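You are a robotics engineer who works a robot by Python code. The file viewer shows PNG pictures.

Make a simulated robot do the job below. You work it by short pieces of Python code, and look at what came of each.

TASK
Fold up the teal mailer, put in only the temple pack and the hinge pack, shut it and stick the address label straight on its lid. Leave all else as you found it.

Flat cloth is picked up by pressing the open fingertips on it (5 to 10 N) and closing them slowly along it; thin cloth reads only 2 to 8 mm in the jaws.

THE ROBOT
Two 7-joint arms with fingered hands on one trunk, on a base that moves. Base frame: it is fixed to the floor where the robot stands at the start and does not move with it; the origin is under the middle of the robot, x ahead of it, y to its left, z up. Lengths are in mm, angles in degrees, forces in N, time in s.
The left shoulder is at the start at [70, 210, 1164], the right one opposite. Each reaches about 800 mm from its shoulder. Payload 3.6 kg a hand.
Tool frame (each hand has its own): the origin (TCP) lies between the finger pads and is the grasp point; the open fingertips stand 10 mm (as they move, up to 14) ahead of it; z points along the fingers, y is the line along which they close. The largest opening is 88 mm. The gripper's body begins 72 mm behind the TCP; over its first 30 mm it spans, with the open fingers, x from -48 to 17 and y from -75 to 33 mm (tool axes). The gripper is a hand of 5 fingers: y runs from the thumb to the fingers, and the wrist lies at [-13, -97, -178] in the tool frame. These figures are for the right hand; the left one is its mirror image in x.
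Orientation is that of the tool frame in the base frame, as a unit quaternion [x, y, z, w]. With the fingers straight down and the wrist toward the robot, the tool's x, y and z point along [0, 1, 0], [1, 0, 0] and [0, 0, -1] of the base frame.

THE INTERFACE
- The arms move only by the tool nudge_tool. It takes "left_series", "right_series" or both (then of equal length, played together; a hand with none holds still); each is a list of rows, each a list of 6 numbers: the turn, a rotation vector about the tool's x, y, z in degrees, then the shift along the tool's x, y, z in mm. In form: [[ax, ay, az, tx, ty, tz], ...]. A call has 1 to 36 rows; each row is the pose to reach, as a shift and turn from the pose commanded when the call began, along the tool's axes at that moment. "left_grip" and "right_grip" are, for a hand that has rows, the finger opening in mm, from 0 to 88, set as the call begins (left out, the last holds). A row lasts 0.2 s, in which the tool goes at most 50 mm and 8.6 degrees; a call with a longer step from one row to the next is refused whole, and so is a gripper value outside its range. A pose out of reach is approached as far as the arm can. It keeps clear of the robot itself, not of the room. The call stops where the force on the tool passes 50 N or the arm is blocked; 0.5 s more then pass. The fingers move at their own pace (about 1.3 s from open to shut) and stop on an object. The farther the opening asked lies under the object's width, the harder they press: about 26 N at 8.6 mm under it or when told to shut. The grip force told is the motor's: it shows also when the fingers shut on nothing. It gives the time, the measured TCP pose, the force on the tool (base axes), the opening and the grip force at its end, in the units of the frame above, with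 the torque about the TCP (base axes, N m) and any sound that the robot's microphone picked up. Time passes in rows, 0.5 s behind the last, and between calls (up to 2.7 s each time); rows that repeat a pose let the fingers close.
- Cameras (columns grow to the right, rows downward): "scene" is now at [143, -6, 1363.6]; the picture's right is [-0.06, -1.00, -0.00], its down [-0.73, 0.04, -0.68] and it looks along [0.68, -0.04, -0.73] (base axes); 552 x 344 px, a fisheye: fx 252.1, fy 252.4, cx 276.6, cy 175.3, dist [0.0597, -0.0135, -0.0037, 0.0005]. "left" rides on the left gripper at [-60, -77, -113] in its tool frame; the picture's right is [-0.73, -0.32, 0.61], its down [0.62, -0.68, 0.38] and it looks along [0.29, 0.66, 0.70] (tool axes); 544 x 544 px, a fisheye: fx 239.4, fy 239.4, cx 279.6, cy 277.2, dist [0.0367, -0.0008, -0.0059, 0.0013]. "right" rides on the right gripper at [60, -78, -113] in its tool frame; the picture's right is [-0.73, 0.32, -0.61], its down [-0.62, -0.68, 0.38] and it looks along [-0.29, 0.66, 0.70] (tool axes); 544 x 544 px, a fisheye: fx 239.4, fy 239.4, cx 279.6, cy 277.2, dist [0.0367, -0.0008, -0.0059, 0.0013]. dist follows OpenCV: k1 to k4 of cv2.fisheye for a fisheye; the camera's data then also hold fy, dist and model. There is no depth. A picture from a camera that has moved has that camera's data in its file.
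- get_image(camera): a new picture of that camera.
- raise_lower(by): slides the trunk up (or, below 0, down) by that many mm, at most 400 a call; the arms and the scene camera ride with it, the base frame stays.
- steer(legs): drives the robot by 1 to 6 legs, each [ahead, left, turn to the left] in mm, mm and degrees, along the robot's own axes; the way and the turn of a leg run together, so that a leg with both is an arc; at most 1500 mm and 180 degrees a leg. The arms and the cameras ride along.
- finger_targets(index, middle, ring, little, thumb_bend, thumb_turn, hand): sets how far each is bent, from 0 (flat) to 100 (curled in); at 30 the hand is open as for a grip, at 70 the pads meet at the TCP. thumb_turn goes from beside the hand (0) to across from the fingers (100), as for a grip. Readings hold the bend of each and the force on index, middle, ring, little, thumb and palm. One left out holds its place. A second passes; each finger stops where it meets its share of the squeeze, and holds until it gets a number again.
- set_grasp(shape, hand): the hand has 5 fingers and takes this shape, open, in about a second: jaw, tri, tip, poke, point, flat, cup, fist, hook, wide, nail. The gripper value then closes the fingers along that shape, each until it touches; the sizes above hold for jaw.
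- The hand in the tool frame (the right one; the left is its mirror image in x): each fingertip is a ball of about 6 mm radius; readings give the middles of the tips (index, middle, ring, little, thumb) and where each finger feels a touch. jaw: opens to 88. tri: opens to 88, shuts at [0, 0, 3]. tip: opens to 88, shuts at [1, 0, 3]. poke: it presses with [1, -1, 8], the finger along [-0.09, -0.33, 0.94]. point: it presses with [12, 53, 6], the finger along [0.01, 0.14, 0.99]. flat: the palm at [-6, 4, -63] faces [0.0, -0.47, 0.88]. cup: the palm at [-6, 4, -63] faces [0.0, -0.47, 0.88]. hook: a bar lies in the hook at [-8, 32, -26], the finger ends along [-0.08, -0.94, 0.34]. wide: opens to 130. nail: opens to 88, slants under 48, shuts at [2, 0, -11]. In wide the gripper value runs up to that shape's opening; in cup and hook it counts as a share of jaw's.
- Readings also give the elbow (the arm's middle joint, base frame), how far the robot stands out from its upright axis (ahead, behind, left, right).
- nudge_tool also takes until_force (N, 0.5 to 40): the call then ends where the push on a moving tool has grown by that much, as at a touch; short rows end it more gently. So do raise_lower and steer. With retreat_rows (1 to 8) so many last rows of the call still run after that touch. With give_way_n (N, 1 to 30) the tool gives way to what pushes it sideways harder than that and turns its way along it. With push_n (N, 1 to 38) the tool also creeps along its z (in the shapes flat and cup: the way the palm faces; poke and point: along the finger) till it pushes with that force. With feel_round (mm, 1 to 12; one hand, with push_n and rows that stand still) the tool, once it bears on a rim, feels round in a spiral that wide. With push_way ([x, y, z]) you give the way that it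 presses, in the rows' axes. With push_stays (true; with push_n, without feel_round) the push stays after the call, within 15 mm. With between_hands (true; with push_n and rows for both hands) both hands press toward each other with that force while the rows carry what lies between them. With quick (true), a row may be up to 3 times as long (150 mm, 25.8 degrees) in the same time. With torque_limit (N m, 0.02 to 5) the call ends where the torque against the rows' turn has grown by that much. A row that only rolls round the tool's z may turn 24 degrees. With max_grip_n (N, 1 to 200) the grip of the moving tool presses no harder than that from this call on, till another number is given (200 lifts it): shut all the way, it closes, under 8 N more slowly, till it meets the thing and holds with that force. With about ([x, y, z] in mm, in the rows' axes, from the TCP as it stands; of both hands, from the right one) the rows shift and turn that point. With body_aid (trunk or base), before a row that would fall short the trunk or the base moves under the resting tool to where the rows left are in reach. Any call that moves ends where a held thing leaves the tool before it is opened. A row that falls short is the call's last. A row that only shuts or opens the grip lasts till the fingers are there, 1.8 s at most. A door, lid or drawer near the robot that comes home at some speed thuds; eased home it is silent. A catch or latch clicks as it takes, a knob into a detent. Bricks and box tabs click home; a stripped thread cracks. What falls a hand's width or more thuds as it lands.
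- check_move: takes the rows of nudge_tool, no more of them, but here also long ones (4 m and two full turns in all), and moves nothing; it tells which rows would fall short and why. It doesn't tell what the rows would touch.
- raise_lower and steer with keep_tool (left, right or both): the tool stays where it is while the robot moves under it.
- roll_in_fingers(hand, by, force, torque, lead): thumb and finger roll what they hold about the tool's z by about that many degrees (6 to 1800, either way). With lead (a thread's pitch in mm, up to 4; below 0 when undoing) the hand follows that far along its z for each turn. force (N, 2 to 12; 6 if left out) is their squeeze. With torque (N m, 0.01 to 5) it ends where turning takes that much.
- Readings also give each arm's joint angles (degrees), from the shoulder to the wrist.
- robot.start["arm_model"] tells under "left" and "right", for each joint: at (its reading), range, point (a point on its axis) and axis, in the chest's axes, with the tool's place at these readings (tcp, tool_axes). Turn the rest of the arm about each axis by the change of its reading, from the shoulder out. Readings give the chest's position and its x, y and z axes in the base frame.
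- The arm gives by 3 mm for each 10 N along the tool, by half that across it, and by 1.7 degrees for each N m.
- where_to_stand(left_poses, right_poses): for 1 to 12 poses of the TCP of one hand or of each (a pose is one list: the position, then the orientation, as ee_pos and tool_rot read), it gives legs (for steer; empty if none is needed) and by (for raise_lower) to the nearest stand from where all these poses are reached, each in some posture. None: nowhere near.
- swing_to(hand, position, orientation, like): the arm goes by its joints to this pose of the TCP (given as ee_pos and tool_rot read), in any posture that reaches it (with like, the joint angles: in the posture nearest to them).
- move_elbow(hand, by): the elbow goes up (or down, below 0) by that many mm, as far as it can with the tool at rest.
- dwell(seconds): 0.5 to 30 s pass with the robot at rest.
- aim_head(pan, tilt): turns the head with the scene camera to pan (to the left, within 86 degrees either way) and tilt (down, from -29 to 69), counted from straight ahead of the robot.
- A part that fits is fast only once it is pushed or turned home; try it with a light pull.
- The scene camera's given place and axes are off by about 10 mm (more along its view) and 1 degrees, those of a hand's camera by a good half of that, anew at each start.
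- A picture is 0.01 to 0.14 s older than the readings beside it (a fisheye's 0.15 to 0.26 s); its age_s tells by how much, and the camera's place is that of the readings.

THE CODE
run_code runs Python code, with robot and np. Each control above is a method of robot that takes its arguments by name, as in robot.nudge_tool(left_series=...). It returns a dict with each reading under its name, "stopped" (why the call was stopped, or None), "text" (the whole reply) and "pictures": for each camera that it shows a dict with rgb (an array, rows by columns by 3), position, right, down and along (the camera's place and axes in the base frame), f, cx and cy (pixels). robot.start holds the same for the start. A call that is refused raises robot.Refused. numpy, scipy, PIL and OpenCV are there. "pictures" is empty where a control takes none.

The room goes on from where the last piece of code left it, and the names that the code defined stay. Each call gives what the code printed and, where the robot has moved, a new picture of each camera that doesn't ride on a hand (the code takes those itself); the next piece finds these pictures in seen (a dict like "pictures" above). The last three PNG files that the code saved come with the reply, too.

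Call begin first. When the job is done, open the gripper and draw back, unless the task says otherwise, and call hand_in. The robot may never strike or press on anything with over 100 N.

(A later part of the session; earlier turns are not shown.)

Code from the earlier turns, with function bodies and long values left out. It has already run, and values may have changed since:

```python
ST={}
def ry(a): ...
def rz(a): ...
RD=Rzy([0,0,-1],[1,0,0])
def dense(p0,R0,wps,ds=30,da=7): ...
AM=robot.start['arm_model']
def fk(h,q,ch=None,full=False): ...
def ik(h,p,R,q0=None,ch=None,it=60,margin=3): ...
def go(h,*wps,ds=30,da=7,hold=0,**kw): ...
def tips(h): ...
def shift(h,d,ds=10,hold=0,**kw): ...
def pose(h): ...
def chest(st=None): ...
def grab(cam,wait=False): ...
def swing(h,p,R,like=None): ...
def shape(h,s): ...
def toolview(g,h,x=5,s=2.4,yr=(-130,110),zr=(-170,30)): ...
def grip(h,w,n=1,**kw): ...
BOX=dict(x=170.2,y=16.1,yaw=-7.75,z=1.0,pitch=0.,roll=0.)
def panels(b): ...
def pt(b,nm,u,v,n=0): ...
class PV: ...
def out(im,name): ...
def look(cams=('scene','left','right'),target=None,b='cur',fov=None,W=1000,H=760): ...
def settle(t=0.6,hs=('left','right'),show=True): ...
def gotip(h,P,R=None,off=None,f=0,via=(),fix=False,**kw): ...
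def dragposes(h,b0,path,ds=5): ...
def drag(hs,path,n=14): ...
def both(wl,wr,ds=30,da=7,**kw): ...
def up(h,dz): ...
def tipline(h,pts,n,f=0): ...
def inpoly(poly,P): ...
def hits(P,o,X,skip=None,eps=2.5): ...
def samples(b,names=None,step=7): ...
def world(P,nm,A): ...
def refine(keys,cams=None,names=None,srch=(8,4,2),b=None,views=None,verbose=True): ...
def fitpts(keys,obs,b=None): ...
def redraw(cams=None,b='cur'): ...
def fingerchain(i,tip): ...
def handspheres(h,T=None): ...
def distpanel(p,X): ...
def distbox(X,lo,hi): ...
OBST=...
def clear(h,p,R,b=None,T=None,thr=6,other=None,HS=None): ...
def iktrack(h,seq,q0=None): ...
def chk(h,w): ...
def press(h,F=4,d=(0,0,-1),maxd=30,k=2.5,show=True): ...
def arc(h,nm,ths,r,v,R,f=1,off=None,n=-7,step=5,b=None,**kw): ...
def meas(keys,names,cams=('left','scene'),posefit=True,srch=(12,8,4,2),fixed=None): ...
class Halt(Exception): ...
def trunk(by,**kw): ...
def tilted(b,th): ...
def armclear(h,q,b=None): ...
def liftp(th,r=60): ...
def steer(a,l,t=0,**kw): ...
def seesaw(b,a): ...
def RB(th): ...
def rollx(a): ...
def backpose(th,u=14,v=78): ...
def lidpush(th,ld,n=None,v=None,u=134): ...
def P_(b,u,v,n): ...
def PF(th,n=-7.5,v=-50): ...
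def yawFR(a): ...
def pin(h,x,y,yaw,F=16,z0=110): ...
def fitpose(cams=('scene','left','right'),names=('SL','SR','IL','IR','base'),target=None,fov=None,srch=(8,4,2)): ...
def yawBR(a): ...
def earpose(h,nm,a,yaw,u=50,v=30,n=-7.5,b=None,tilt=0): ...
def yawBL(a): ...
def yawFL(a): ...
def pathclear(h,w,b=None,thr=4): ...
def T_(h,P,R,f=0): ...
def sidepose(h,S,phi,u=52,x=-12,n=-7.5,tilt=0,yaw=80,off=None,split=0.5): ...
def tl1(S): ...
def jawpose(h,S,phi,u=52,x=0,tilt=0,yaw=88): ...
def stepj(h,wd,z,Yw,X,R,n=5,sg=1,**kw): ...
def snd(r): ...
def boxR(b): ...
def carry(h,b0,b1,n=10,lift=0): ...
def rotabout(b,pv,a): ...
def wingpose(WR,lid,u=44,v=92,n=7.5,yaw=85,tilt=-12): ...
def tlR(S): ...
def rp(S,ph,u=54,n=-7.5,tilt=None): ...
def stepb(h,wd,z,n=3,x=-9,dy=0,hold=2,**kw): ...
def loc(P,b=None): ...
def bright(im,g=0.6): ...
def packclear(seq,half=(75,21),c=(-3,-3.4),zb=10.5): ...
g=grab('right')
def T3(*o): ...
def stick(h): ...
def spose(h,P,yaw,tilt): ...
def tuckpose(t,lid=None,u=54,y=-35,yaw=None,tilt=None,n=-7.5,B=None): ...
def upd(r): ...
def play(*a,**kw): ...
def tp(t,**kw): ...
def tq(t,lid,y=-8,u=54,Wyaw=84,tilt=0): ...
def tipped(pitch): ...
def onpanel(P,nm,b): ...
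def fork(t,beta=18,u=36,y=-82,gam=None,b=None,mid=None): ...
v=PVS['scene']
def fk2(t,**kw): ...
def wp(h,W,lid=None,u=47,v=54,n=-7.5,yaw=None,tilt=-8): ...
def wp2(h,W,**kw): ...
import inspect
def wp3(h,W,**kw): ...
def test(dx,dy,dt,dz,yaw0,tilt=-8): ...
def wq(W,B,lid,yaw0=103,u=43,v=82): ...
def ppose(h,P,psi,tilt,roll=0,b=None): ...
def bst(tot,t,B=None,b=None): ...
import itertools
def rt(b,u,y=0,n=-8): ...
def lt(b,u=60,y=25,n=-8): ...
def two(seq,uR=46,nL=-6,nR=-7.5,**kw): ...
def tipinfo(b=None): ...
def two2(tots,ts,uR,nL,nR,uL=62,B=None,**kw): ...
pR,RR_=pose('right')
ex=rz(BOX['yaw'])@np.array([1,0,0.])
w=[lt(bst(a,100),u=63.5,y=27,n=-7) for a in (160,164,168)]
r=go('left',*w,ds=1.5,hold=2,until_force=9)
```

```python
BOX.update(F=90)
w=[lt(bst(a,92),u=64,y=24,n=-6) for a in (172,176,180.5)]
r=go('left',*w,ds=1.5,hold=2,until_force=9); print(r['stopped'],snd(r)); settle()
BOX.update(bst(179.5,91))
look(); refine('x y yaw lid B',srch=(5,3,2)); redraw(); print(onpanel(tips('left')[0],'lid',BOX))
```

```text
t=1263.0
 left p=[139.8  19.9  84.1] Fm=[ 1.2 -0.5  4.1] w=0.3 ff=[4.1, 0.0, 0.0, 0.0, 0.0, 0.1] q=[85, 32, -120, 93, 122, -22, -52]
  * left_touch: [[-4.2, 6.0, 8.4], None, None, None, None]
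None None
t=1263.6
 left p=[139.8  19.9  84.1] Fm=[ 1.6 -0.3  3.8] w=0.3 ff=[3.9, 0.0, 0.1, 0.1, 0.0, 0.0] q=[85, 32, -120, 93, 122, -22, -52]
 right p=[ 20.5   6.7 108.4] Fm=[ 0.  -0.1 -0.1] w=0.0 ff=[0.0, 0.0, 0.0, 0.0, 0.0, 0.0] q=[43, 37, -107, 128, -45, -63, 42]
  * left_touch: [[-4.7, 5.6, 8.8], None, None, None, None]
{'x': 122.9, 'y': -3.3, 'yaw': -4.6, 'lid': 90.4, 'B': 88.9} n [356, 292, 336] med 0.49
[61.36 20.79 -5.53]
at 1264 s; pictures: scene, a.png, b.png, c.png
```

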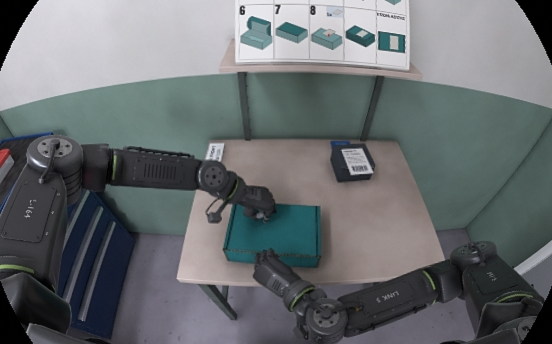

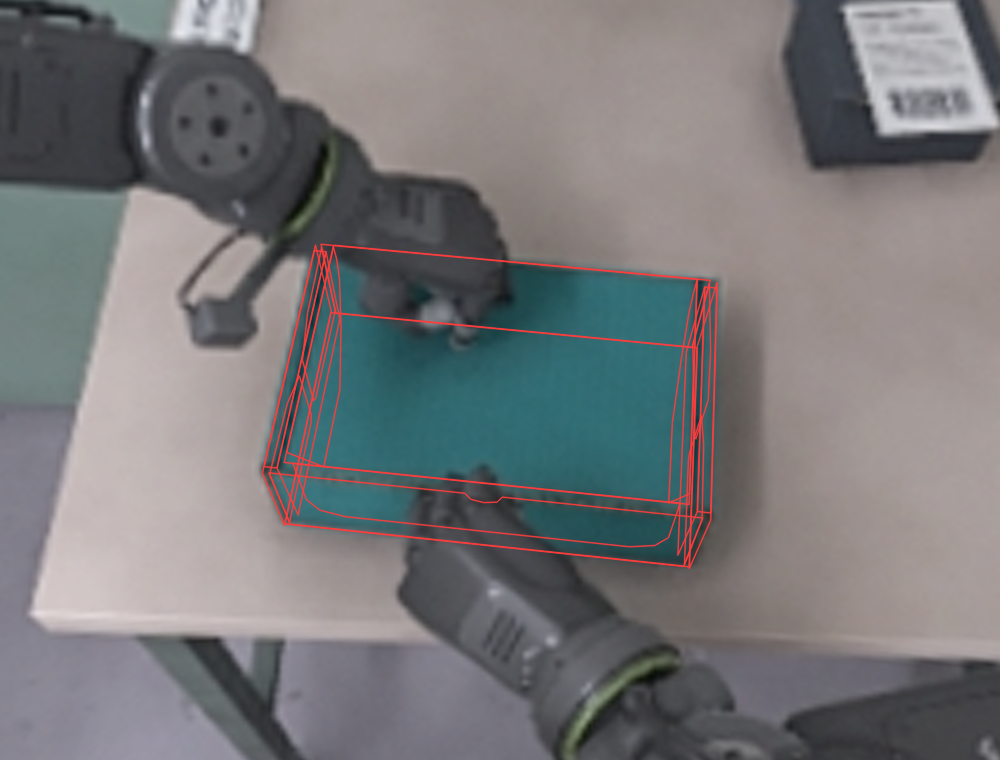

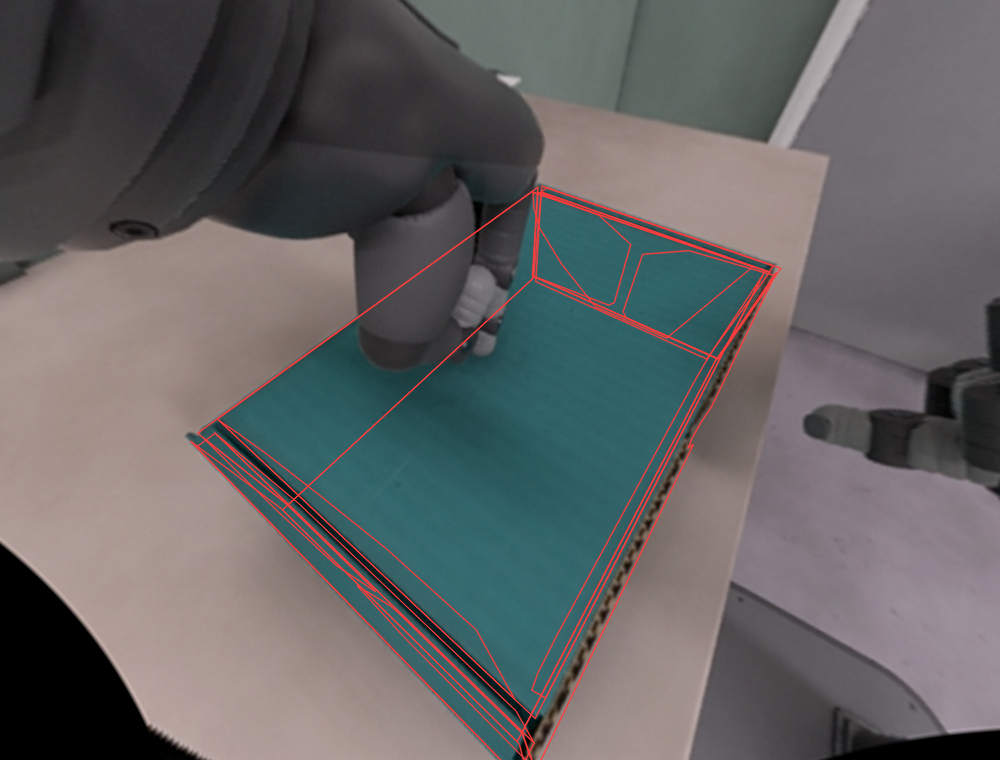

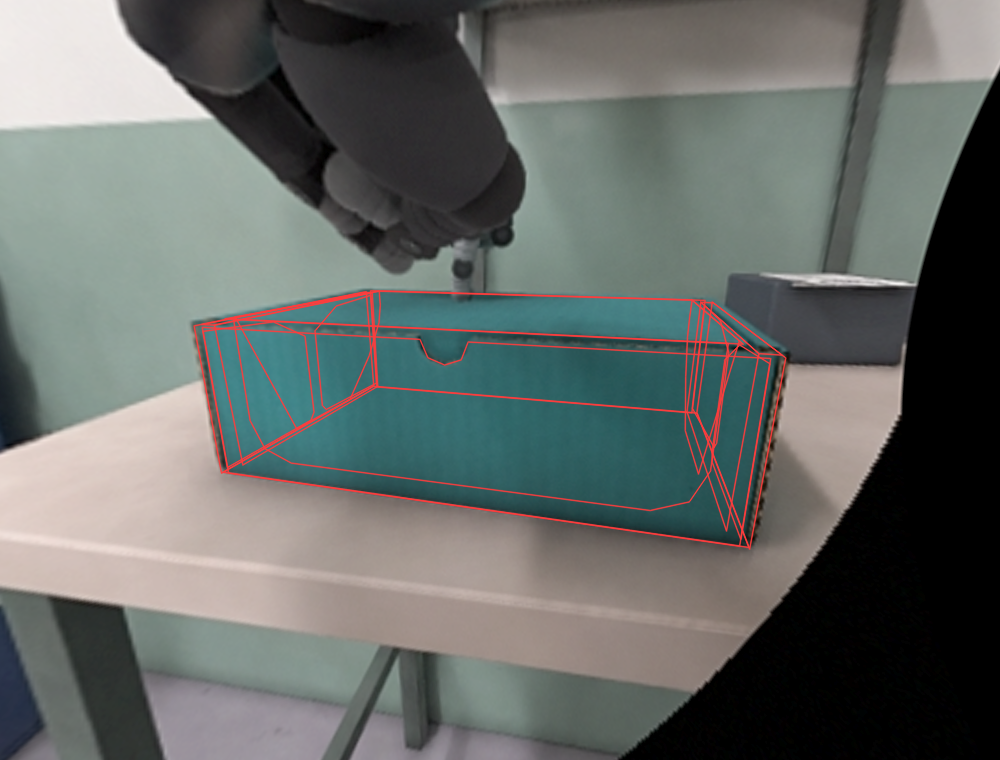

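```python
for i in range(4):
    r=shift('left',[0,0,-1.2],quiet=True,hold=2); f=settle(show=False)['left']; print(f.round(1),tips('left')[0].round(1),snd(r))
    if f[2]>8.5: break
shift('left',[0,0,14],ds=2,quiet=True); shift('left',[0,10,45],ds=15,quiet=True); settle(1.5)
BOX.update(bst(178,91))
look(); refine('x y yaw lid B',srch=(5,3,2)); redraw()
```

```text
[ 0.  -0.2  2. ] [137.7  16.9  80.2] None
[ 0.2 -0.4  4.1] [138.8  16.7  79. ] None
[-0.3  0.2  4.7] [138.8  16.8  79. ] None
[1.8 0.2 7. ] [138.7  16.8  79. ] None
t=1274.2
 left p=[138.4  31.  136.2] Fm=[ 0.1 -0.3 -0.1] w=0.3 ff=[0.0, 0.1, 0.1, 0.0, 0.1, 0.0] q=[94, 35, -122, 99, 124, -24, -49]
 right p=[ 20.6   6.8 108.4] Fm=[ 0.1 -0.   0. ] w=0.0 ff=[0.1, 0.0, 0.1, 0.1, 0.1, 0.0] q=[43, 37, -107, 128, -44, -63, 41]
{'x': 123.0, 'y': -3.6, 'yaw': -4.7, 'lid': 89.4, 'B': 89.0} n [365, 262, 275] med 0.5
at 1274 s; pictures: scene, a.png, b.png, c.png
```

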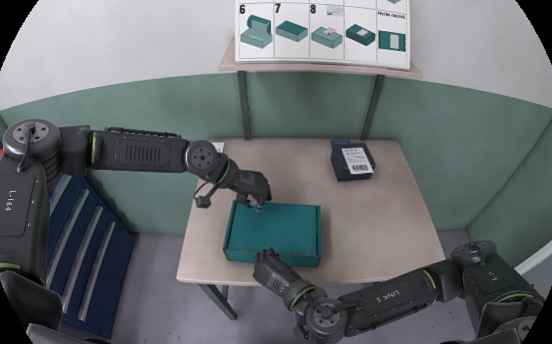

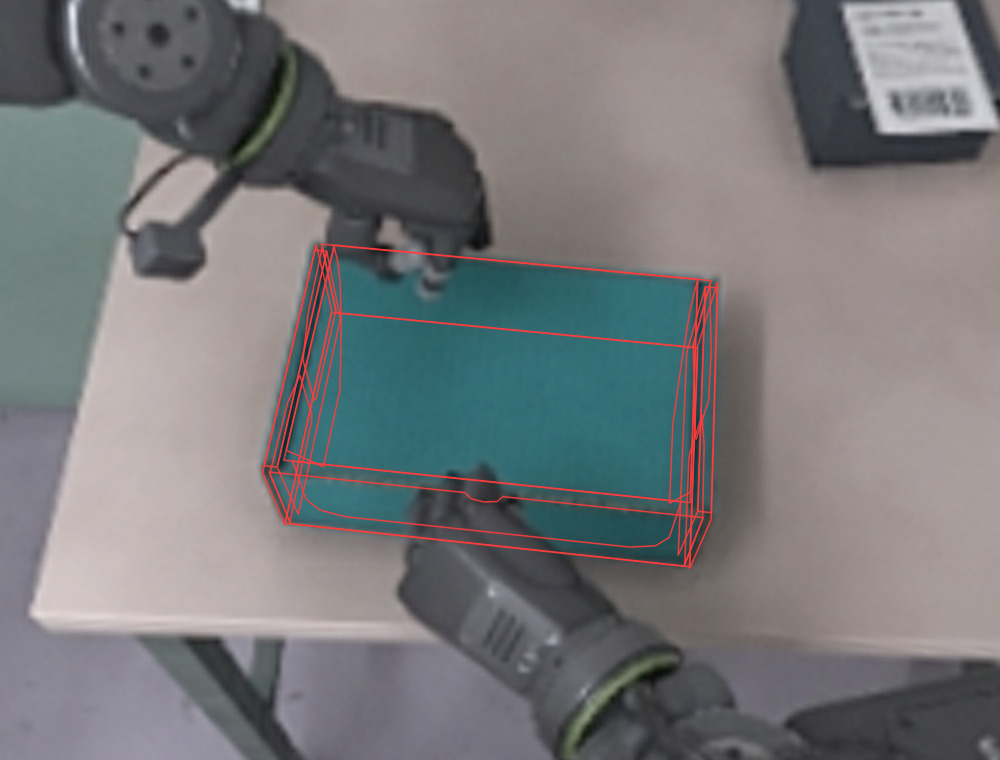

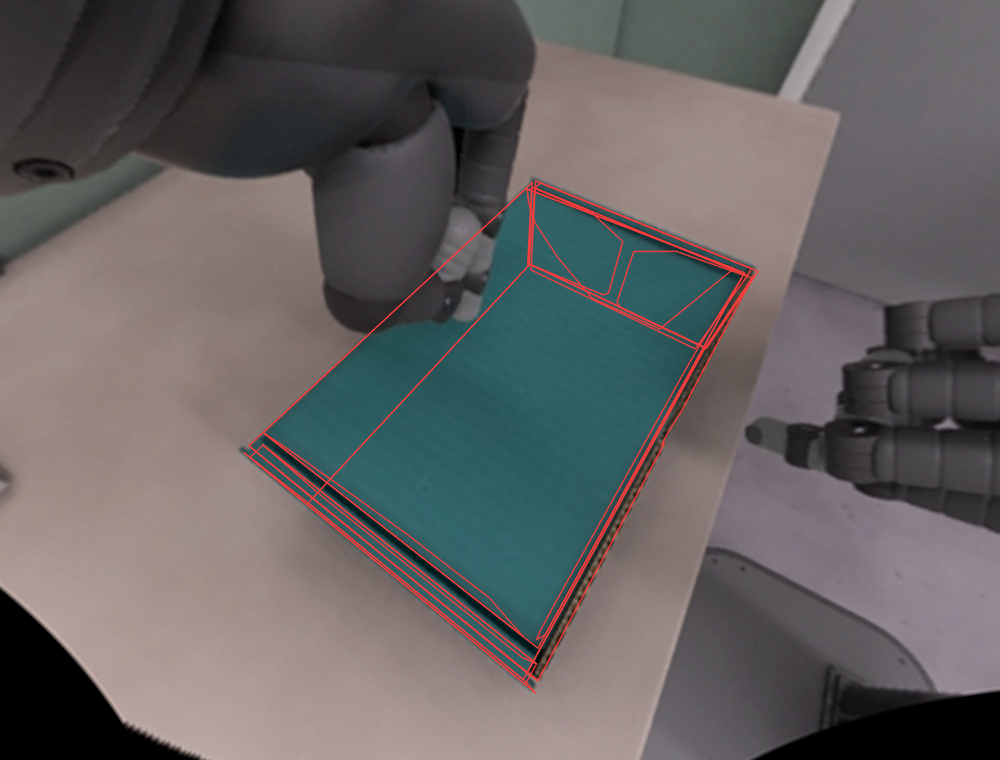

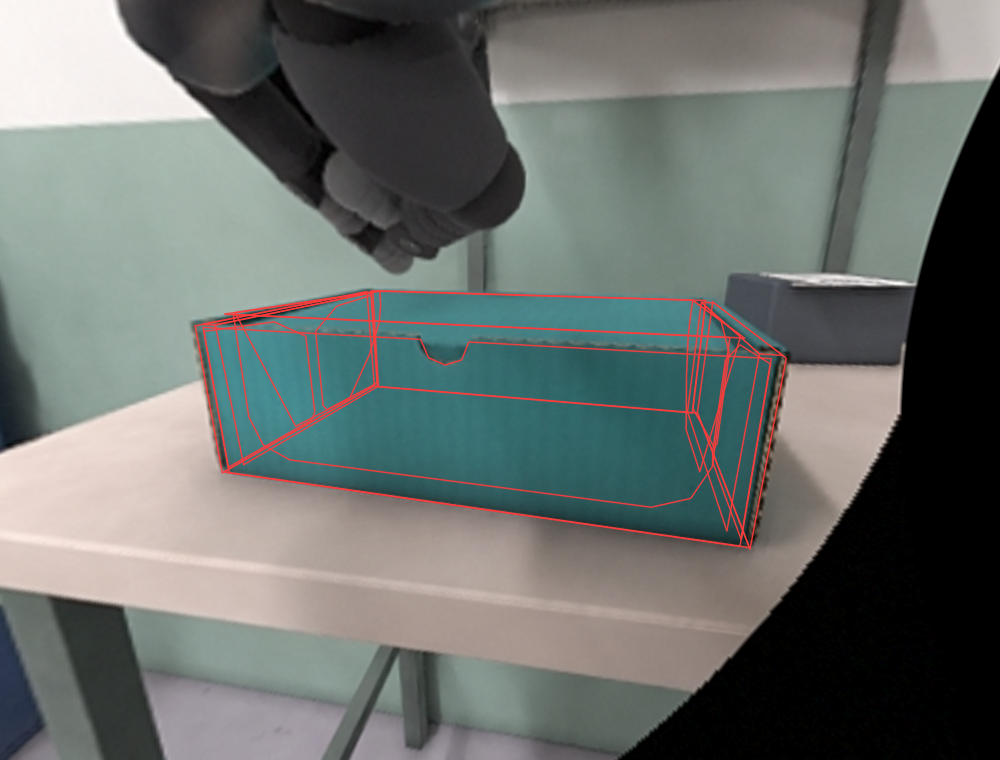

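```python
BOX.update(bst(181,90,89.5))
pR,RR_=pose('right')
R=rz(45)@RD
w=[(pR+[-10,-40,50],RR_),(np.array([120,-230,190.]),R)]
pathclear('right',w); go('right',*w,quiet=True)
upd(robot.aim_head(pan=-8,tilt=5)); g=grab('scene',True)
v=PV(g,np.array([470,-120,520.]),48,1200,800); out(v.im if hasattr(v.im,'save') else v.im,'a.png')
upd(robot.aim_head(pan=-20,tilt=40)); g=grab('scene',True)
v=PV(g,np.array([370,-270,70.]),22,900,800); out(v.im,'b.png')
g=grab('right',True); v=PV(g,np.array([370,-270,70.]),50,900,800); out(v.im,'c.png')
```

```text
right path: []  []
['right hand would fall short: row 5, 6 (row 5: joint 4 at its end (1 is at the shoulder); short by 7.0 mm and 2.0 degrees; another posture of the arm reaches the last pose; with body_aid the robot looks for a place from which the rows are in reach)']
Traceback (most recent call last):
  File "code229", line 5, in <module>
    pathclear('right',w); go('right',*w,quiet=True)
                          ~~^^^^^^^^^^^^^^^^^^^^^^^
  File "code7", line 32, in go
    return play(**{('L' if h=='left' else 'Rr'):s},**kw)
  File "code158", line 11, in play
    n=len(LEANT); r=_play_old(*a,**kw)
                    ~~~~~~~~~^^^^^^^^^
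  File "code69", line 10, in play
    print([l[:330] for l in c['text'].split('\n') if 'fall short' in l]); raise Halt('not in reach; nothing moved')
                                                                          ^^^^^^^^^^^^^^^^^^^^^^^^^^^^^^^^^^^^^^^^^
Halt: not in reach; nothing moved
at 1274 s; pictures: scene
```

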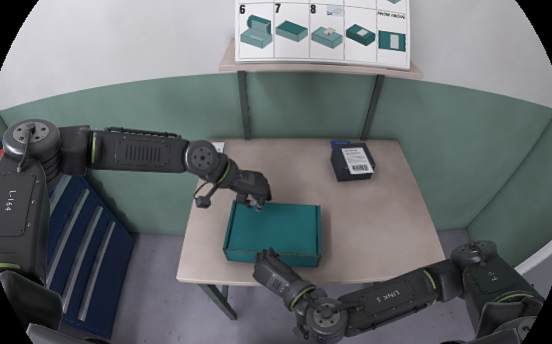

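```python
pR,RR_=pose('right')
R=rz(45)@RD
w=[(pR+[15,-25,35],rz(-5)@ry(-35)@rz(65)@RD),(np.array([90,-110,150.]),rz(-5)@ry(-10)@rz(55)@RD),(np.array([190,-230,150.]),R)]
pathclear('right',w); print([c for c in [clear('right',*x,other=pose('left')) for x in dense(pR,RR_,w,ds=15)] if c]); go('right',*w,quiet=True)
upd(robot.aim_head(pan=-8,tilt=5)); g=grab('scene',True)
v=PV(g,np.array([470,-120,520.]),48,1200,800); out(v.im,'a.png')
upd(robot.aim_head(pan=-15,tilt=40)); g=grab('scene',True)
v=PV(g,np.array([370,-270,70.]),22,900,800); out(v.im,'b.png')
g=grab('right',True); v=PV(g,np.array([370,-270,70.]),50,900,800); out(v.im,'c.png')
```

```text
right path: []  []
[]
at 1282 s; pictures: scene, a.png, b.png, c.png
```

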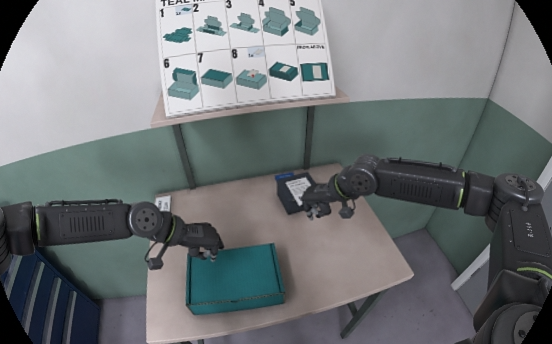

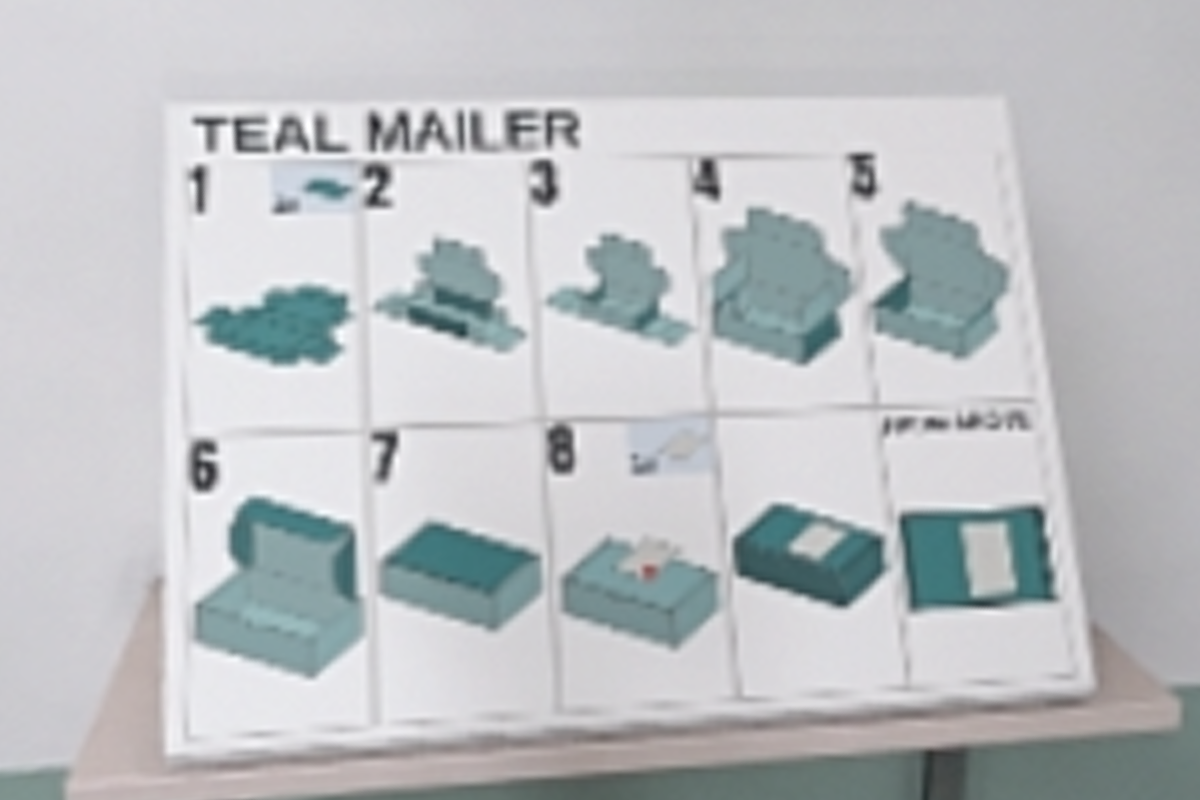

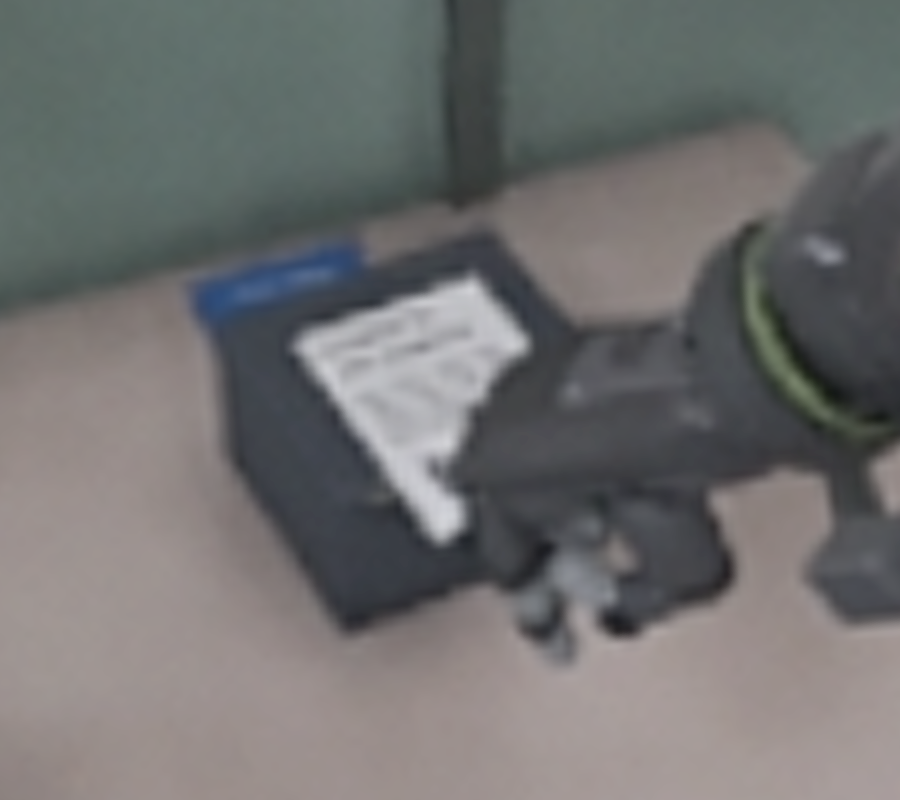

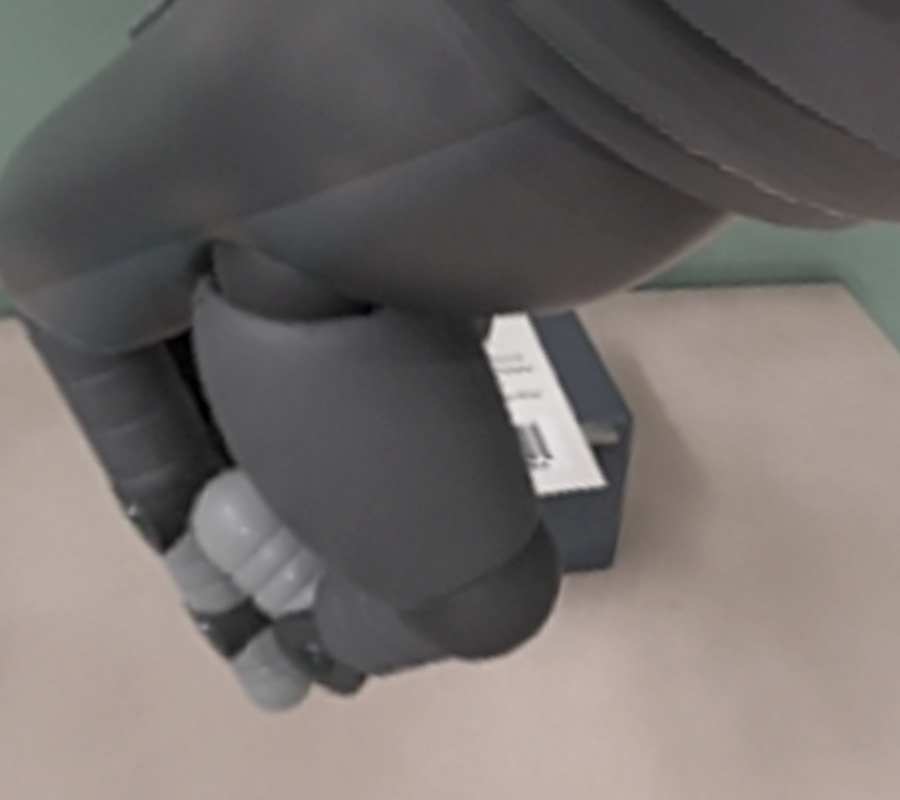

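```python
upd(robot.aim_head(pan=0,tilt=48))
shape('right','tri'); print(np.array(ST['right_fingertips']))
for w_ in (40,24,12,0):
    grip('right',w_,n=3,max_grip_n=200); print(w_,ST['right_gripper_width'],ST['right_fingertips'],ST['right_finger forces'])
RU=np.c_[[0,-1,0],[0,0,-1],[1,0,0]].astype(float)
print(AM['right']['range'])
chp,chR=chest()
for dx,dy in ((0,0),(40,0),(0,-80),(40,-80),(50,-120)):
    ch=(chp+[dx,dy,0],chR); s='%d %d:'%(dx,dy)
    q=[40,30,-60,80,30,0,120]
    for P,yaw,pit in (((316,-275,76),5.7,0),((250,-281,100),5.7,0),((78,-15,115),-4.7,20),((40,-12,110),-4.7,20)):
        q,e,a=ik('right',np.array(P,float),rz(yaw)@ry(pit)@RU,q,ch,it=120); s+='\n    %d %s'%(e+a,q.round(0))
    print(s)
```

```text
[[  4.1  44.7   4. ]
 [ -8.3  46.7   5.3]
 [-21.6  -6.7 -46.1]
 [-30.   -7.2 -51.9]
 [ -0.1 -46.6   2.5]]
40 38.9 [[7.2, 26.6, 3.1], [-7.8, 26.2, 4.1], [-21.0, -4.3, -45.4], [-30.0, -7.2, -51.9], [-0.2, -26.0, 3.3]] [0.0, 0.0, 0.1, 0.0, 0.1, 0.0]
24 25.3 [[7.3, 18.9, 3.1], [-8.3, 18.0, 2.8], [-21.0, -4.3, -45.4], [-30.3, -6.3, -52.1], [0.3, -18.6, 2.6]] [0.1, 0.1, 0.0, 0.0, 0.0, 0.0]
12 9.5 [[7.0, 11.7, 4.4], [-7.5, 12.0, 2.9], [-21.2, -6.1, -45.6], [-31.0, -7.2, -50.1], [-0.6, -11.9, 2.6]] [0.1, 0.0, 0.1, 0.0, 0.0, 0.0]
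0 0.0 [[7.3, 0.0, 2.1], [-7.9, 2.8, 1.9], [-21.2, -6.7, -51.0], [-29.4, -6.9, -56.2], [-0.3, 1.8, 0.4]] [0.0, 0.0, 0.0, 0.0, 0.0, 0.1]
[[-66.0, 170.0], [-23.0, 147.0], [-147.0, 147.0], [2.0, 144.0], [-164.0, 164.0], [-81.0, 81.0], [-172.0, 172.0]]
0 0:
    0 [ 20. -11.  27.  81.  12. -50. 140.]
    0 [  8. -10.  22. 101.  15. -58. 145.]
    51 [-23. -20. -21. 128. -19. -73. 169.]
    49 [-33. -20. -24. 132. -21. -68. 169.]
40 0:
    0 [ 12. -11.  24.  91.  14. -53. 143.]
    0 [  1. -10.  21. 109.  17. -59. 146.]
    48 [-33. -20. -25. 133. -21. -69. 169.]
    47 [-43. -20. -27. 136. -23. -62. 169.]
0 -80:
    0 [ 18. -18.  19.  82.   2. -45. 150.]
    0 [  5. -17.  13. 102.   3. -54. 154.]
    72 [-23. -20. -27. 122. -18. -66. 169.]
    71 [-33. -20. -30. 126. -20. -61. 169.]
40 -80:
    0 [ 10. -17.  15.  92.   3. -48. 152.]
    0 [ -3. -17.  11. 110.   5. -55. 154.]
    70 [-33. -20. -31. 127. -21. -62. 169.]
    68 [-43. -20. -34. 129. -23. -56. 169.]
50 -120:
    0 [  7. -20.  10.  93.  -3. -46. 157.]
    0 [ -6. -20.   5. 111.  -2. -52. 159.]
    81 [-35. -20. -34. 124. -21. -58. 169.]
    79 [-45. -20. -37. 126. -23. -51. 169.]
at 1290 s; pictures: scene
```

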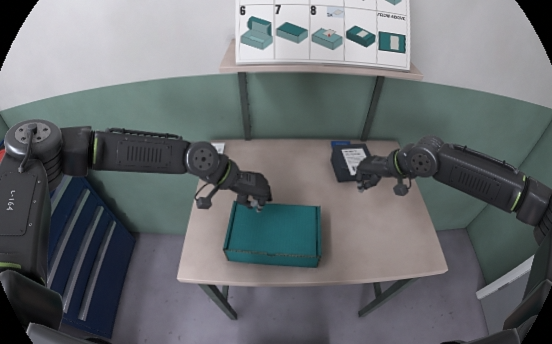

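```python
res=[]
rngR=np.array(AM['right']['range']); rngL=np.array(AM['left']['range'])
def marg(q,r): return float(np.minimum(q-r[:,0],r[:,1]-q).min())
xl=ppose('left',pt(BOX,'lid',30,-15,-8),-70,0)
for dx,dy,dt,dz in itertools.product((-100,-50,0),(100,170,240),(0,-15,15),(0,-60)):
    ch=(chp+[dx,dy,dz],rz(dt)@chR); q=[20,-5,20,100,15,-55,140]; m=99; E=0
    for P,yaw,pit in (((78,-15,115),-4.7,20),((30,-12,110),-4.7,20)):
        q,e,a=ik('right',np.array(P,float),rz(yaw)@ry(pit)@RU,q,ch,it=60); m=min(m,marg(q,rngR)); E+=e+a
    ql,e,a=ik('left',*xl,[65,35,-85,90,100,-45,-40],ch); E+=e+a
    if E<2: res.append((round(min(m,marg(ql,rngL))),dx,dy,dt,dz,q.round(0),ql.round(0)))
for x in sorted(res,key=lambda x:-x[0])[:12]: print(*x)
```

```text
at 1290 s; pictures: none, as the robot has not moved
```

```python
for dx,dy,dt,dz in ((-50,170,0,0),(-100,240,0,0),(0,100,15,0),(-50,100,0,-60),(-50,170,-15,0)):
    ch=(chp+[dx,dy,dz],rz(dt)@chR); print(dx,dy,dt,dz)
    for yaw,pit in ((-4.7,20),(15,20),(35,20),(-4.7,10)):
        R=rz(-4.7)@ry(pit)@rz(yaw+4.7)@RU
        q,e,a=ik('right',np.array((78,-15,115.)),R,[20,-5,20,100,15,-55,140],ch,it=80); print('   R',yaw,pit,round(e),round(a),q.round(0))
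    for psi in (-70,-45):
        xl=ppose('left',pt(BOX,'lid',30,-15,-8),psi,0); ql,e,a=ik('left',*xl,[65,35,-85,90,100,-45,-40],ch); print('   L',psi,round(e),round(a),ql.round(0))
```

```text
-50 170 0 0
   R -4.7 20 6 4 [-10. -20.   1. 126. -15. -78. 169.]
   R 15 20 9 5 [-11.   1.   1. 126.  15. -78. 169.]
   R 35 20 0 0 [ -4.  25.  -3. 120.  47. -78. 169.]
   R -4.7 10 3 2 [-14. -20.   1. 127. -12. -68. 169.]
   L -70 0 0 [ 64. -13. -79.  36.  82. -47. -35.]
   L -45 0 0 [ 63.  -8. -84.  53.  53. -45.  16.]
-100 240 0 0
   R -4.7 20 6 4 [  3. -20.  16. 117. -11. -78. 162.]
   R 15 20 7 4 [ -1.  14.   6. 115.  29. -78. 169.]
   R 35 20 0 0 [  5.  41.  -9. 106.  64. -68. 166.]
   R -4.7 10 0 0 [ -1. -19.  16. 119.  -6. -71. 161.]
   L -70 50 10 [ 65. -20. -77.  25.  80. -37. -36.]
   L -45 60 6 [  70.  -20. -103.   28.   77.  -31.   11.]
0 100 15 0
   R -4.7 20 18 12 [-26. -20.   5. 141. -10. -78. 169.]
   R 15 20 7 2 [-27. -14.   6. 141.   3. -78. 169.]
   R 35 20 1 0 [-28.  10.  10. 139.  36. -78. 169.]
   R -4.7 10 16 12 [-33. -20.   4. 140.  -6. -61. 169.]
   L -70 0 0 [ 62. -14. -85.  51.  80. -49. -32.]
   L -45 0 0 [ 60. -10. -87.  64.  52. -48.  14.]
-50 100 0 -60
   R -4.7 20 21 14 [-12. -20. -11. 132. -19. -78. 169.]
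   R 15 20 18 11 [-13. -20.  -7. 132.  -6. -78. 163.]
   R 35 20 15 9 [ -3.  16.  -7. 127.  40. -78. 169.]
   R -4.7 10 15 10 [-12. -20. -11. 133. -18. -78. 169.]
   L -70 0 0 [ 71.   6. -83.  65.  83. -51. -22.]
   L -45 0 0 [ 72.   8. -87.  76.  59. -51.  23.]
-50 170 -15 0
   R -4.7 20 7 5 [ -5. -20. -12. 116. -16. -78. 169.]
   R 15 20 9 5 [ -0.  -1. -15. 115.  13. -78. 169.]
   R 35 20 0 0 [ 13.  21. -24. 109.  47. -78. 169.]
   R -4.7 10 4 2 [ -9. -20. -13. 117. -15. -67. 169.]
   L -70 0 0 [ 63.  15. -81.  66.  73. -45. -12.]
   L -45 0 0 [ 63.  16. -84.  75.  45. -49.  34.]
at 1290 s; pictures: none, as the robot has not moved
```

```python
print(ST['trunk travel left (down, up)'])
res=[]
for dx,dy,dt,dz in itertools.product((-50,0),(110,170,230),(0,-15),(50,110)):
  for psi in (0,15):
    ch=(chp+[dx,dy,dz],rz(dt)@chR); q=[10,-5,10,100,10,-60,150]; m=99; E=0
    for P,pit in (((78,-15,115),20),((30,-12,115),20)):
        q,e,a=ik('right',np.array(P,float),rz(-4.7)@ry(pit)@rz(psi)@RU,q,ch,it=60); m=min(m,marg(q,rngR)); E+=e+a
    xl=ppose('left',pt(BOX,'lid',30,-15,-8),-55,0)
    ql,e,a=ik('left',*xl,[65,15,-85,70,70,-45,0],ch); E+=e+a
    if E<2: res.append((round(m),round(marg(ql,rngL)),dx,dy,dt,dz,psi,q.round(0),ql.round(0)))
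for x in sorted(res,key=lambda x:-min(x[0],x[1]))[:14]: print(*x)
```

```text
[-806.0, 134.0]
11 11 -50 230 -15 110 15 [-10.  -9.   1. 108.  11. -70. 151.] [ 54. -12. -75.  23.  65. -30. -14.]
11 22 0 230 -15 110 15 [-19.  -8.   2. 116.  14. -69. 149.] [ 50.  -1. -80.  50.  43. -36.  14.]
9 35 0 170 -15 110 15 [-23. -13.  -6. 116.   5. -65. 153.] [ 47.  12. -79.  66.  40. -39.  17.]
8 30 -50 170 -15 110 15 [-13. -15.  -6. 108.   3. -66. 155.] [ 51.   7. -77.  50.  54. -34.   1.]
8 11 0 170 0 110 15 [-30. -15.   6. 123.   9. -62. 154.] [ 49. -12. -81.  41.  54. -35.  -5.]
4 15 -50 110 0 110 15 [-22. -19.  -1. 115.  -3. -62. 161.] [ 52.  -8. -77.  35.  68. -34. -24.]
4 25 0 110 0 110 15 [-32. -19.  -3. 121.  -2. -58. 160.] [ 48.   2. -81.  58.  51. -38.  -2.]
4 43 0 110 -15 110 15 [-26. -18. -14. 114.  -5. -61. 158.] [ 45.  23. -79.  77.  40. -38.  17.]
4 18 0 170 0 50 15 [-30. -15.   4. 135.   6. -73. 158.] [ 55.  -5. -83.  58.  51. -43.   7.]
4 22 0 230 -15 110 0 [-22. -19.  -0. 116.  -6. -61. 159.] [ 50.  -1. -80.  50.  43. -36.  14.]
3 23 -50 110 0 50 15 [-21. -20.  -4. 126.  -6. -73. 163.] [ 57.  -0. -80.  54.  62. -42.  -8.]
3 39 -50 110 -15 50 15 [-16. -20. -16. 116.  -9. -74. 162.] [ 54.  24. -78.  76.  53. -42.  10.]
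3 41 -50 110 -15 110 15 [-16. -19. -13. 106.  -6. -63. 160.] [ 49.  18. -77.  64.  53. -35.   2.]
3 8 -50 170 0 50 15 [-19. -15.   6. 128.   5. -77. 159.] [ 58. -15. -80.  35.  66. -39. -14.]
at 1290 s; pictures: none, as the robot has not moved
```

```python
res=[]
for dx,dy,dt,dz in itertools.product((-40,),(0,80,160),(0,-15),(60,120)):
  for psi in (28,40,52):
    ch=(chp+[dx,dy,dz],rz(dt)@chR); q=[0,10,0,110,30,-65,155]; m=99; E=0
    for P,pit in (((78,-15,115),20),((35,-30,115),20)):
        q,e,a=ik('right',np.array(P,float),rz(-4.7)@ry(pit)@rz(psi)@RU,q,ch,it=60); m=min(m,marg(q,rngR)); E+=e+a
    xl=ppose('left',pt(BOX,'lid',30,-15,-8),-55,0)
    ql,e,a=ik('left',*xl,[55,15,-80,70,60,-40,0],ch); E+=e+a
    if E<2: res.append((round(m),round(marg(ql,rngL)),dx,dy,dt,dz,psi,q.round(0),ql.round(0)))
for x in sorted(res,key=lambda x:-min(x[0],x[1]))[:14]: print(*x)
for psi in (28,40,52):
  for dx,dy,dz in ((0,0,0),(40,0,0),(40,-60,0),(40,0,50)):
    q,e,a=ik('right',np.array((316,-275,76.)),rz(5.7+psi)@RU,[20,10,0,80,40,-50,140],(chp+[dx,dy,dz],chR),it=80); print(psi,dx,dy,dz,round(e+a),q.round(0))
```

```text
21 31 -40 160 -15 120 52 [  8.  29. -33.  93.  66. -58. 143.] [ 48.   8. -74.  54.  50. -35.   2.]
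18 37 -40 160 -15 60 52 [ 10.  35. -34. 104.  66. -62. 154.] [ 53.  14. -76.  68.  48. -43.  11.]
17 45 -40 80 -15 120 52 [  2.  14. -28.  95.  48. -64. 146.] [ 44.  23. -73.  69.  51. -36.   1.]
16 23 -40 80 0 120 52 [-12.  15. -10. 105.  48. -64. 145.] [ 49.  -0. -76.  46.  63. -35. -20.]
15 37 -40 0 0 120 52 [-12.   2. -13. 104.  34. -66. 146.] [ 47.  14. -74.  59.  66. -37. -23.]
15 48 -40 0 -15 120 52 [ -1.   1. -28.  94.  35. -66. 147.] [ 42.  36. -73.  78.  57. -33.  -4.]
14 31 -40 160 -15 120 40 [ -4.  13. -15. 100.  42. -67. 147.] [ 48.   8. -74.  54.  50. -35.   2.]
13 23 -40 80 0 120 40 [-17.  -0.  -2. 110.  30. -67. 147.] [ 49.  -0. -76.  46.  63. -35. -20.]
13 45 -40 80 -15 120 40 [ -7.  -0. -17. 101.  28. -68. 148.] [ 44.  23. -73.  69.  51. -36.   1.]
12 37 -40 0 0 120 40 [-17.  -9.  -9. 108.  17. -64. 151.] [ 47.  14. -74.  59.  66. -37. -23.]
18 12 -40 160 0 60 52 [-14.  37.  -8. 114.  65. -61. 152.] [ 56. -11. -79.  42.  61. -39. -10.]
12 31 -40 160 -15 120 28 [-10.  -3.  -6. 105.  22. -69. 148.] [ 48.   8. -74.  54.  50. -35.   2.]
11 48 -40 0 -15 120 40 [ -9. -10. -22.  98.  16. -65. 150.] [ 42.  36. -73.  78.  57. -33.  -4.]
11 38 -40 80 -15 60 52 [  5.  18. -30. 107.  49. -70. 157.] [ 50.  28. -75.  81.  51. -43.   9.]
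28 0 0 0 0 [ 22.  20.  -1.  68.  58. -53. 126.]
28 40 0 0 0 [ 13.  20.   2.  80.  57. -55. 130.]
28 40 -60 0 0 [ 13.  10.   4.  84.  45. -57. 133.]
28 40 0 50 0 [ 15.  19.   1.  69.  62. -49. 120.]
40 0 0 0 0 [ 31.  30. -19.  56.  84. -53. 112.]
40 40 0 0 0 [ 21.  35. -17.  70.  83. -51. 118.]
40 40 -60 0 0 [ 19.  27. -14.  76.  70. -52. 126.]
40 40 0 50 0 [ 22.  29. -14.  58.  84. -51. 106.]
52 0 0 0 0 [ 43.  30. -29.  37.  98. -62.  92.]
52 40 0 0 0 [ 32.  38. -30.  57. 100. -58. 100.]
52 40 -60 0 0 [ 29.  35. -30.  65.  92. -53. 110.]
52 40 0 50 0 [ 33.  30. -24.  41.  97. -60.  88.]
at 1290 s; pictures: none, as the robot has not moved
```

```python
pL,RL=pose('left')
w=[(pL+[-10,60,25],RL),(np.array([110,210,150.]),rz(-75)@RD)]
pathclear('left',w); go('left',*w,quiet=True)
grip('right',34,n=2)
pR,RR_=pose('right')
w=[(np.array([170,-320,200.]),RR_)]; pathclear('right',w); go('right',*w,quiet=True)
PSI=35; RG=rz(5.7+PSI)@RU
P=np.array([200,-340,190.])
q,e,a=ik('right',P,RG,[20,28,-10,80,72,-52,122]); print(q.round(0),e,a,clear('right',P,RG,thr=40),armclear('right',q))
q0=np.array(ST['right_joint angles']); print(q0.round(0))
for t in np.linspace(0,1,7):
    qq=q0+(q-q0)*t; p_,R_=fk('right',qq); print(p_.round(0),clear('right',p_,R_,thr=40),armclear('right',qq))
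```

```text
left path: []  []
right path: []  []
[ -0.  58.  -3. 101.  90. -48. 139.] 1.9691137908567693e-13 1.1920815011944274e-14 [] ('table', 235)
[ 77.  76. -88. 103.  99. -45. -24.]
[ 168. -320.  201.] [] ('shelf', 191)
[ 170. -283.  203.] [] ('shelf', 185)
[ 176. -254.  208.] [] ('shelf', 184)
[ 186. -241.  214.] [] ('shelf', 190)
[ 197. -251.  215.] [] ('shelf', 203)
[ 205. -284.  208.] [] ('shelf', 225)
[ 200. -340.  190.] [] ('table', 235)
at 1295 s; pictures: scene
```

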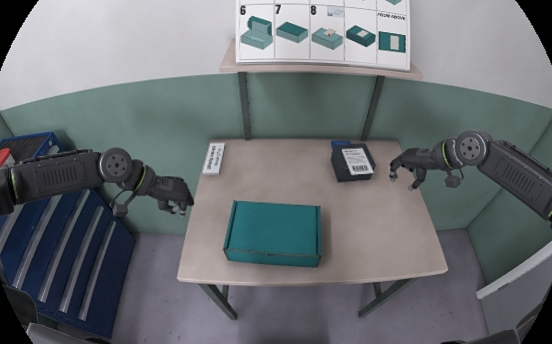

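```python
r=swing('right',P,RG,like=q)
LF=np.array([306.6,-275.8,76.5]); ld=rz(5.7)@np.array([1,0,0.]); lw=rz(5.7)@np.array([0,1,0.])
print(OBST)
w=[(LF-ld*55+[0,0,8],RG)]
pathclear('right',w); go('right',*w,ds=20,hold=2)
g1=grab('right',True); v=PV(g1,LF+ld*30,70,1000,800); out(v.im,'a.png'); V1=v
gs=grab('scene',True); v=PV(gs,LF+ld*20,22,900,800); out(v.im,'b.png'); VS=v
```

```text
t=1298.2
 right p=[ 201.  -340.3  191.2] F=[ 0.2 -0.3 -0.4] w=32.9 ff=[0.0, 0.0, 0.0, 0.0, 0.0, 0.1] q=[0, 63, -8, 101, 94, -44, 138]
{'table': ([0, -510, -28], [558, 256, 0]), 'white': ([366, 186, 0], [530, 250, 16]), 'disp': ([331, -335, 0], [480, -203, 78]), 'shelf': ([349, -400, 382], [570, 125, 405]), 'label': ([302, -315, 74], [425, -226, 78]), 'card': ([360, -350, 400], [570, 110, 700])}
right path: []  []
t=1300.2
 right p=[ 251.  -281.1   81.7] Fm=[ 0.6  0.2 -0.6] w=32.9 ff=[0.0, 0.1, 0.0, 0.1, 0.0, 0.0] q=[15, 43, -22, 82, 83, -41, 130]
at 1301 s; pictures: scene, a.png, b.png
```

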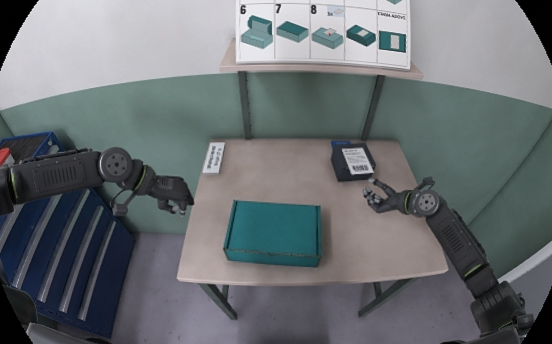

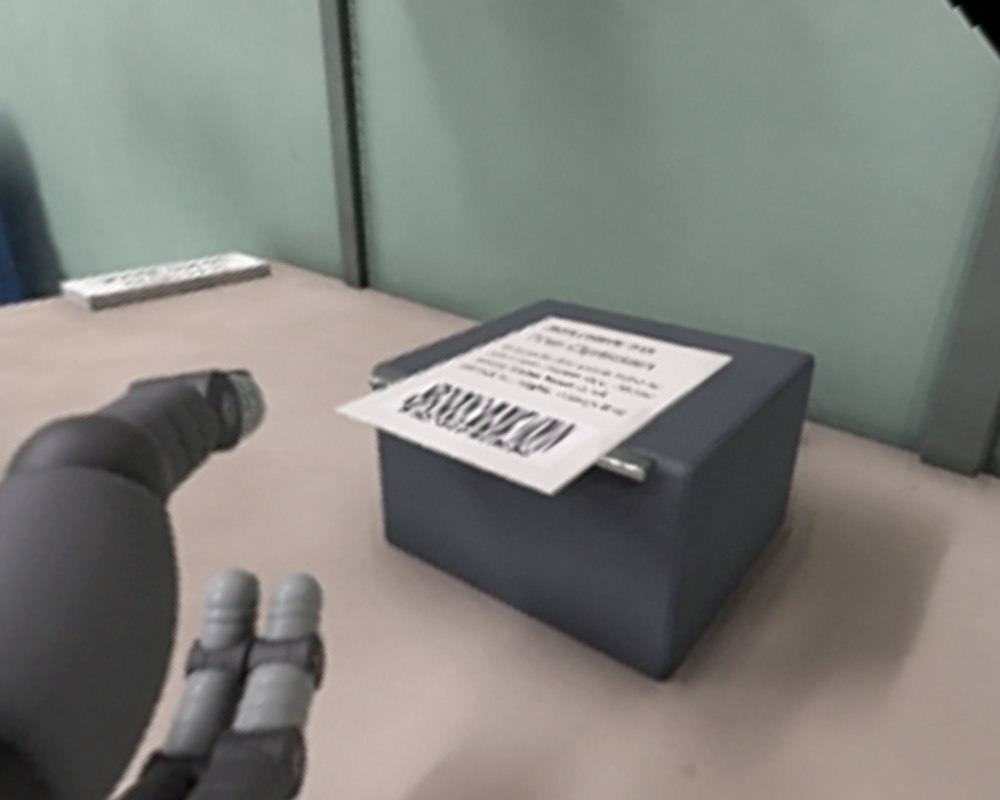

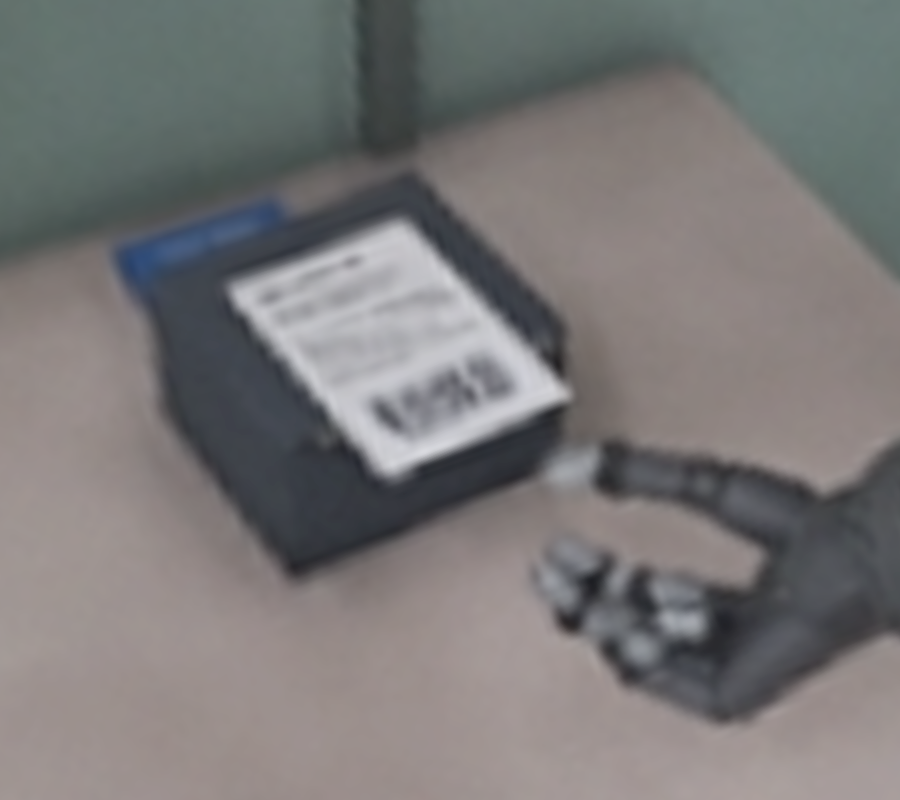

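```python
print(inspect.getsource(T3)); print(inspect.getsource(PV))
cs={'FL':((337,410),(388,478)),'FR':((551,493),(572,398)),'BR':((733,357),(402,217)),'BL':((549,317),(227,287))}
for k,(a,b_) in cs.items(): print(k,T3((V1,*a),(VS,*b_)),V1.onz(*a,76.5).round(1))
print('bar R',V1.onz(645,468,73).round(1),'bar L',V1.onz(372,380,73).round(1))
print(V1.uv(np.array(tips('right'))).round(0))
```

```text
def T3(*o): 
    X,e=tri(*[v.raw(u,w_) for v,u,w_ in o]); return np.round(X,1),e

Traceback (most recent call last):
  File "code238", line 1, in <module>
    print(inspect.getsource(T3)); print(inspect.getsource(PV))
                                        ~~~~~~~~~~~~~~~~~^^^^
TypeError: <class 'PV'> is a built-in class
at 1301 s; pictures: none, as the robot has not moved
```

```python
cs={'FL':((337,410),(388,478)),'FR':((551,493),(572,398)),'BR':((733,357),(402,217)),'BL':((549,317),(227,287))}
for k,(a,b_) in cs.items(): print(k,T3((V1,*a),(VS,*b_)),V1.onz(*a,76.5).round(1))
print('bar R',V1.onz(645,468,73).round(1),'bar L',V1.onz(372,380,73).round(1))
print(V1.uv(np.array(tips('right'))).round(0))
```

```text
FL (array([ 302.9, -238.7,   74.2]), [0.6, 0.6]) [ 299.3 -243.7   76.5]
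FR (array([ 310.6, -314.1,   73.6]), [0.3, 0.3]) [ 306.4 -317.2   76.5]
BR (array([ 426.6, -302.6,   73.9]), [1.1, 1.1]) [ 417.4 -306.    76.5]
BL (array([ 416.7, -226.2,   75. ]), [1.5, 1.5]) [ 409.3 -231.1   76.5]
bar R [ 336.6 -323.2   73. ] bar L [ 325.1 -225.8   73. ]
[[ 300.  591.]
 [ 232.  592.]
 [ -28.  652.]
 [-124.  675.]
 [ 235.  400.]]
at 1301 s; pictures: none, as the robot has not moved
```

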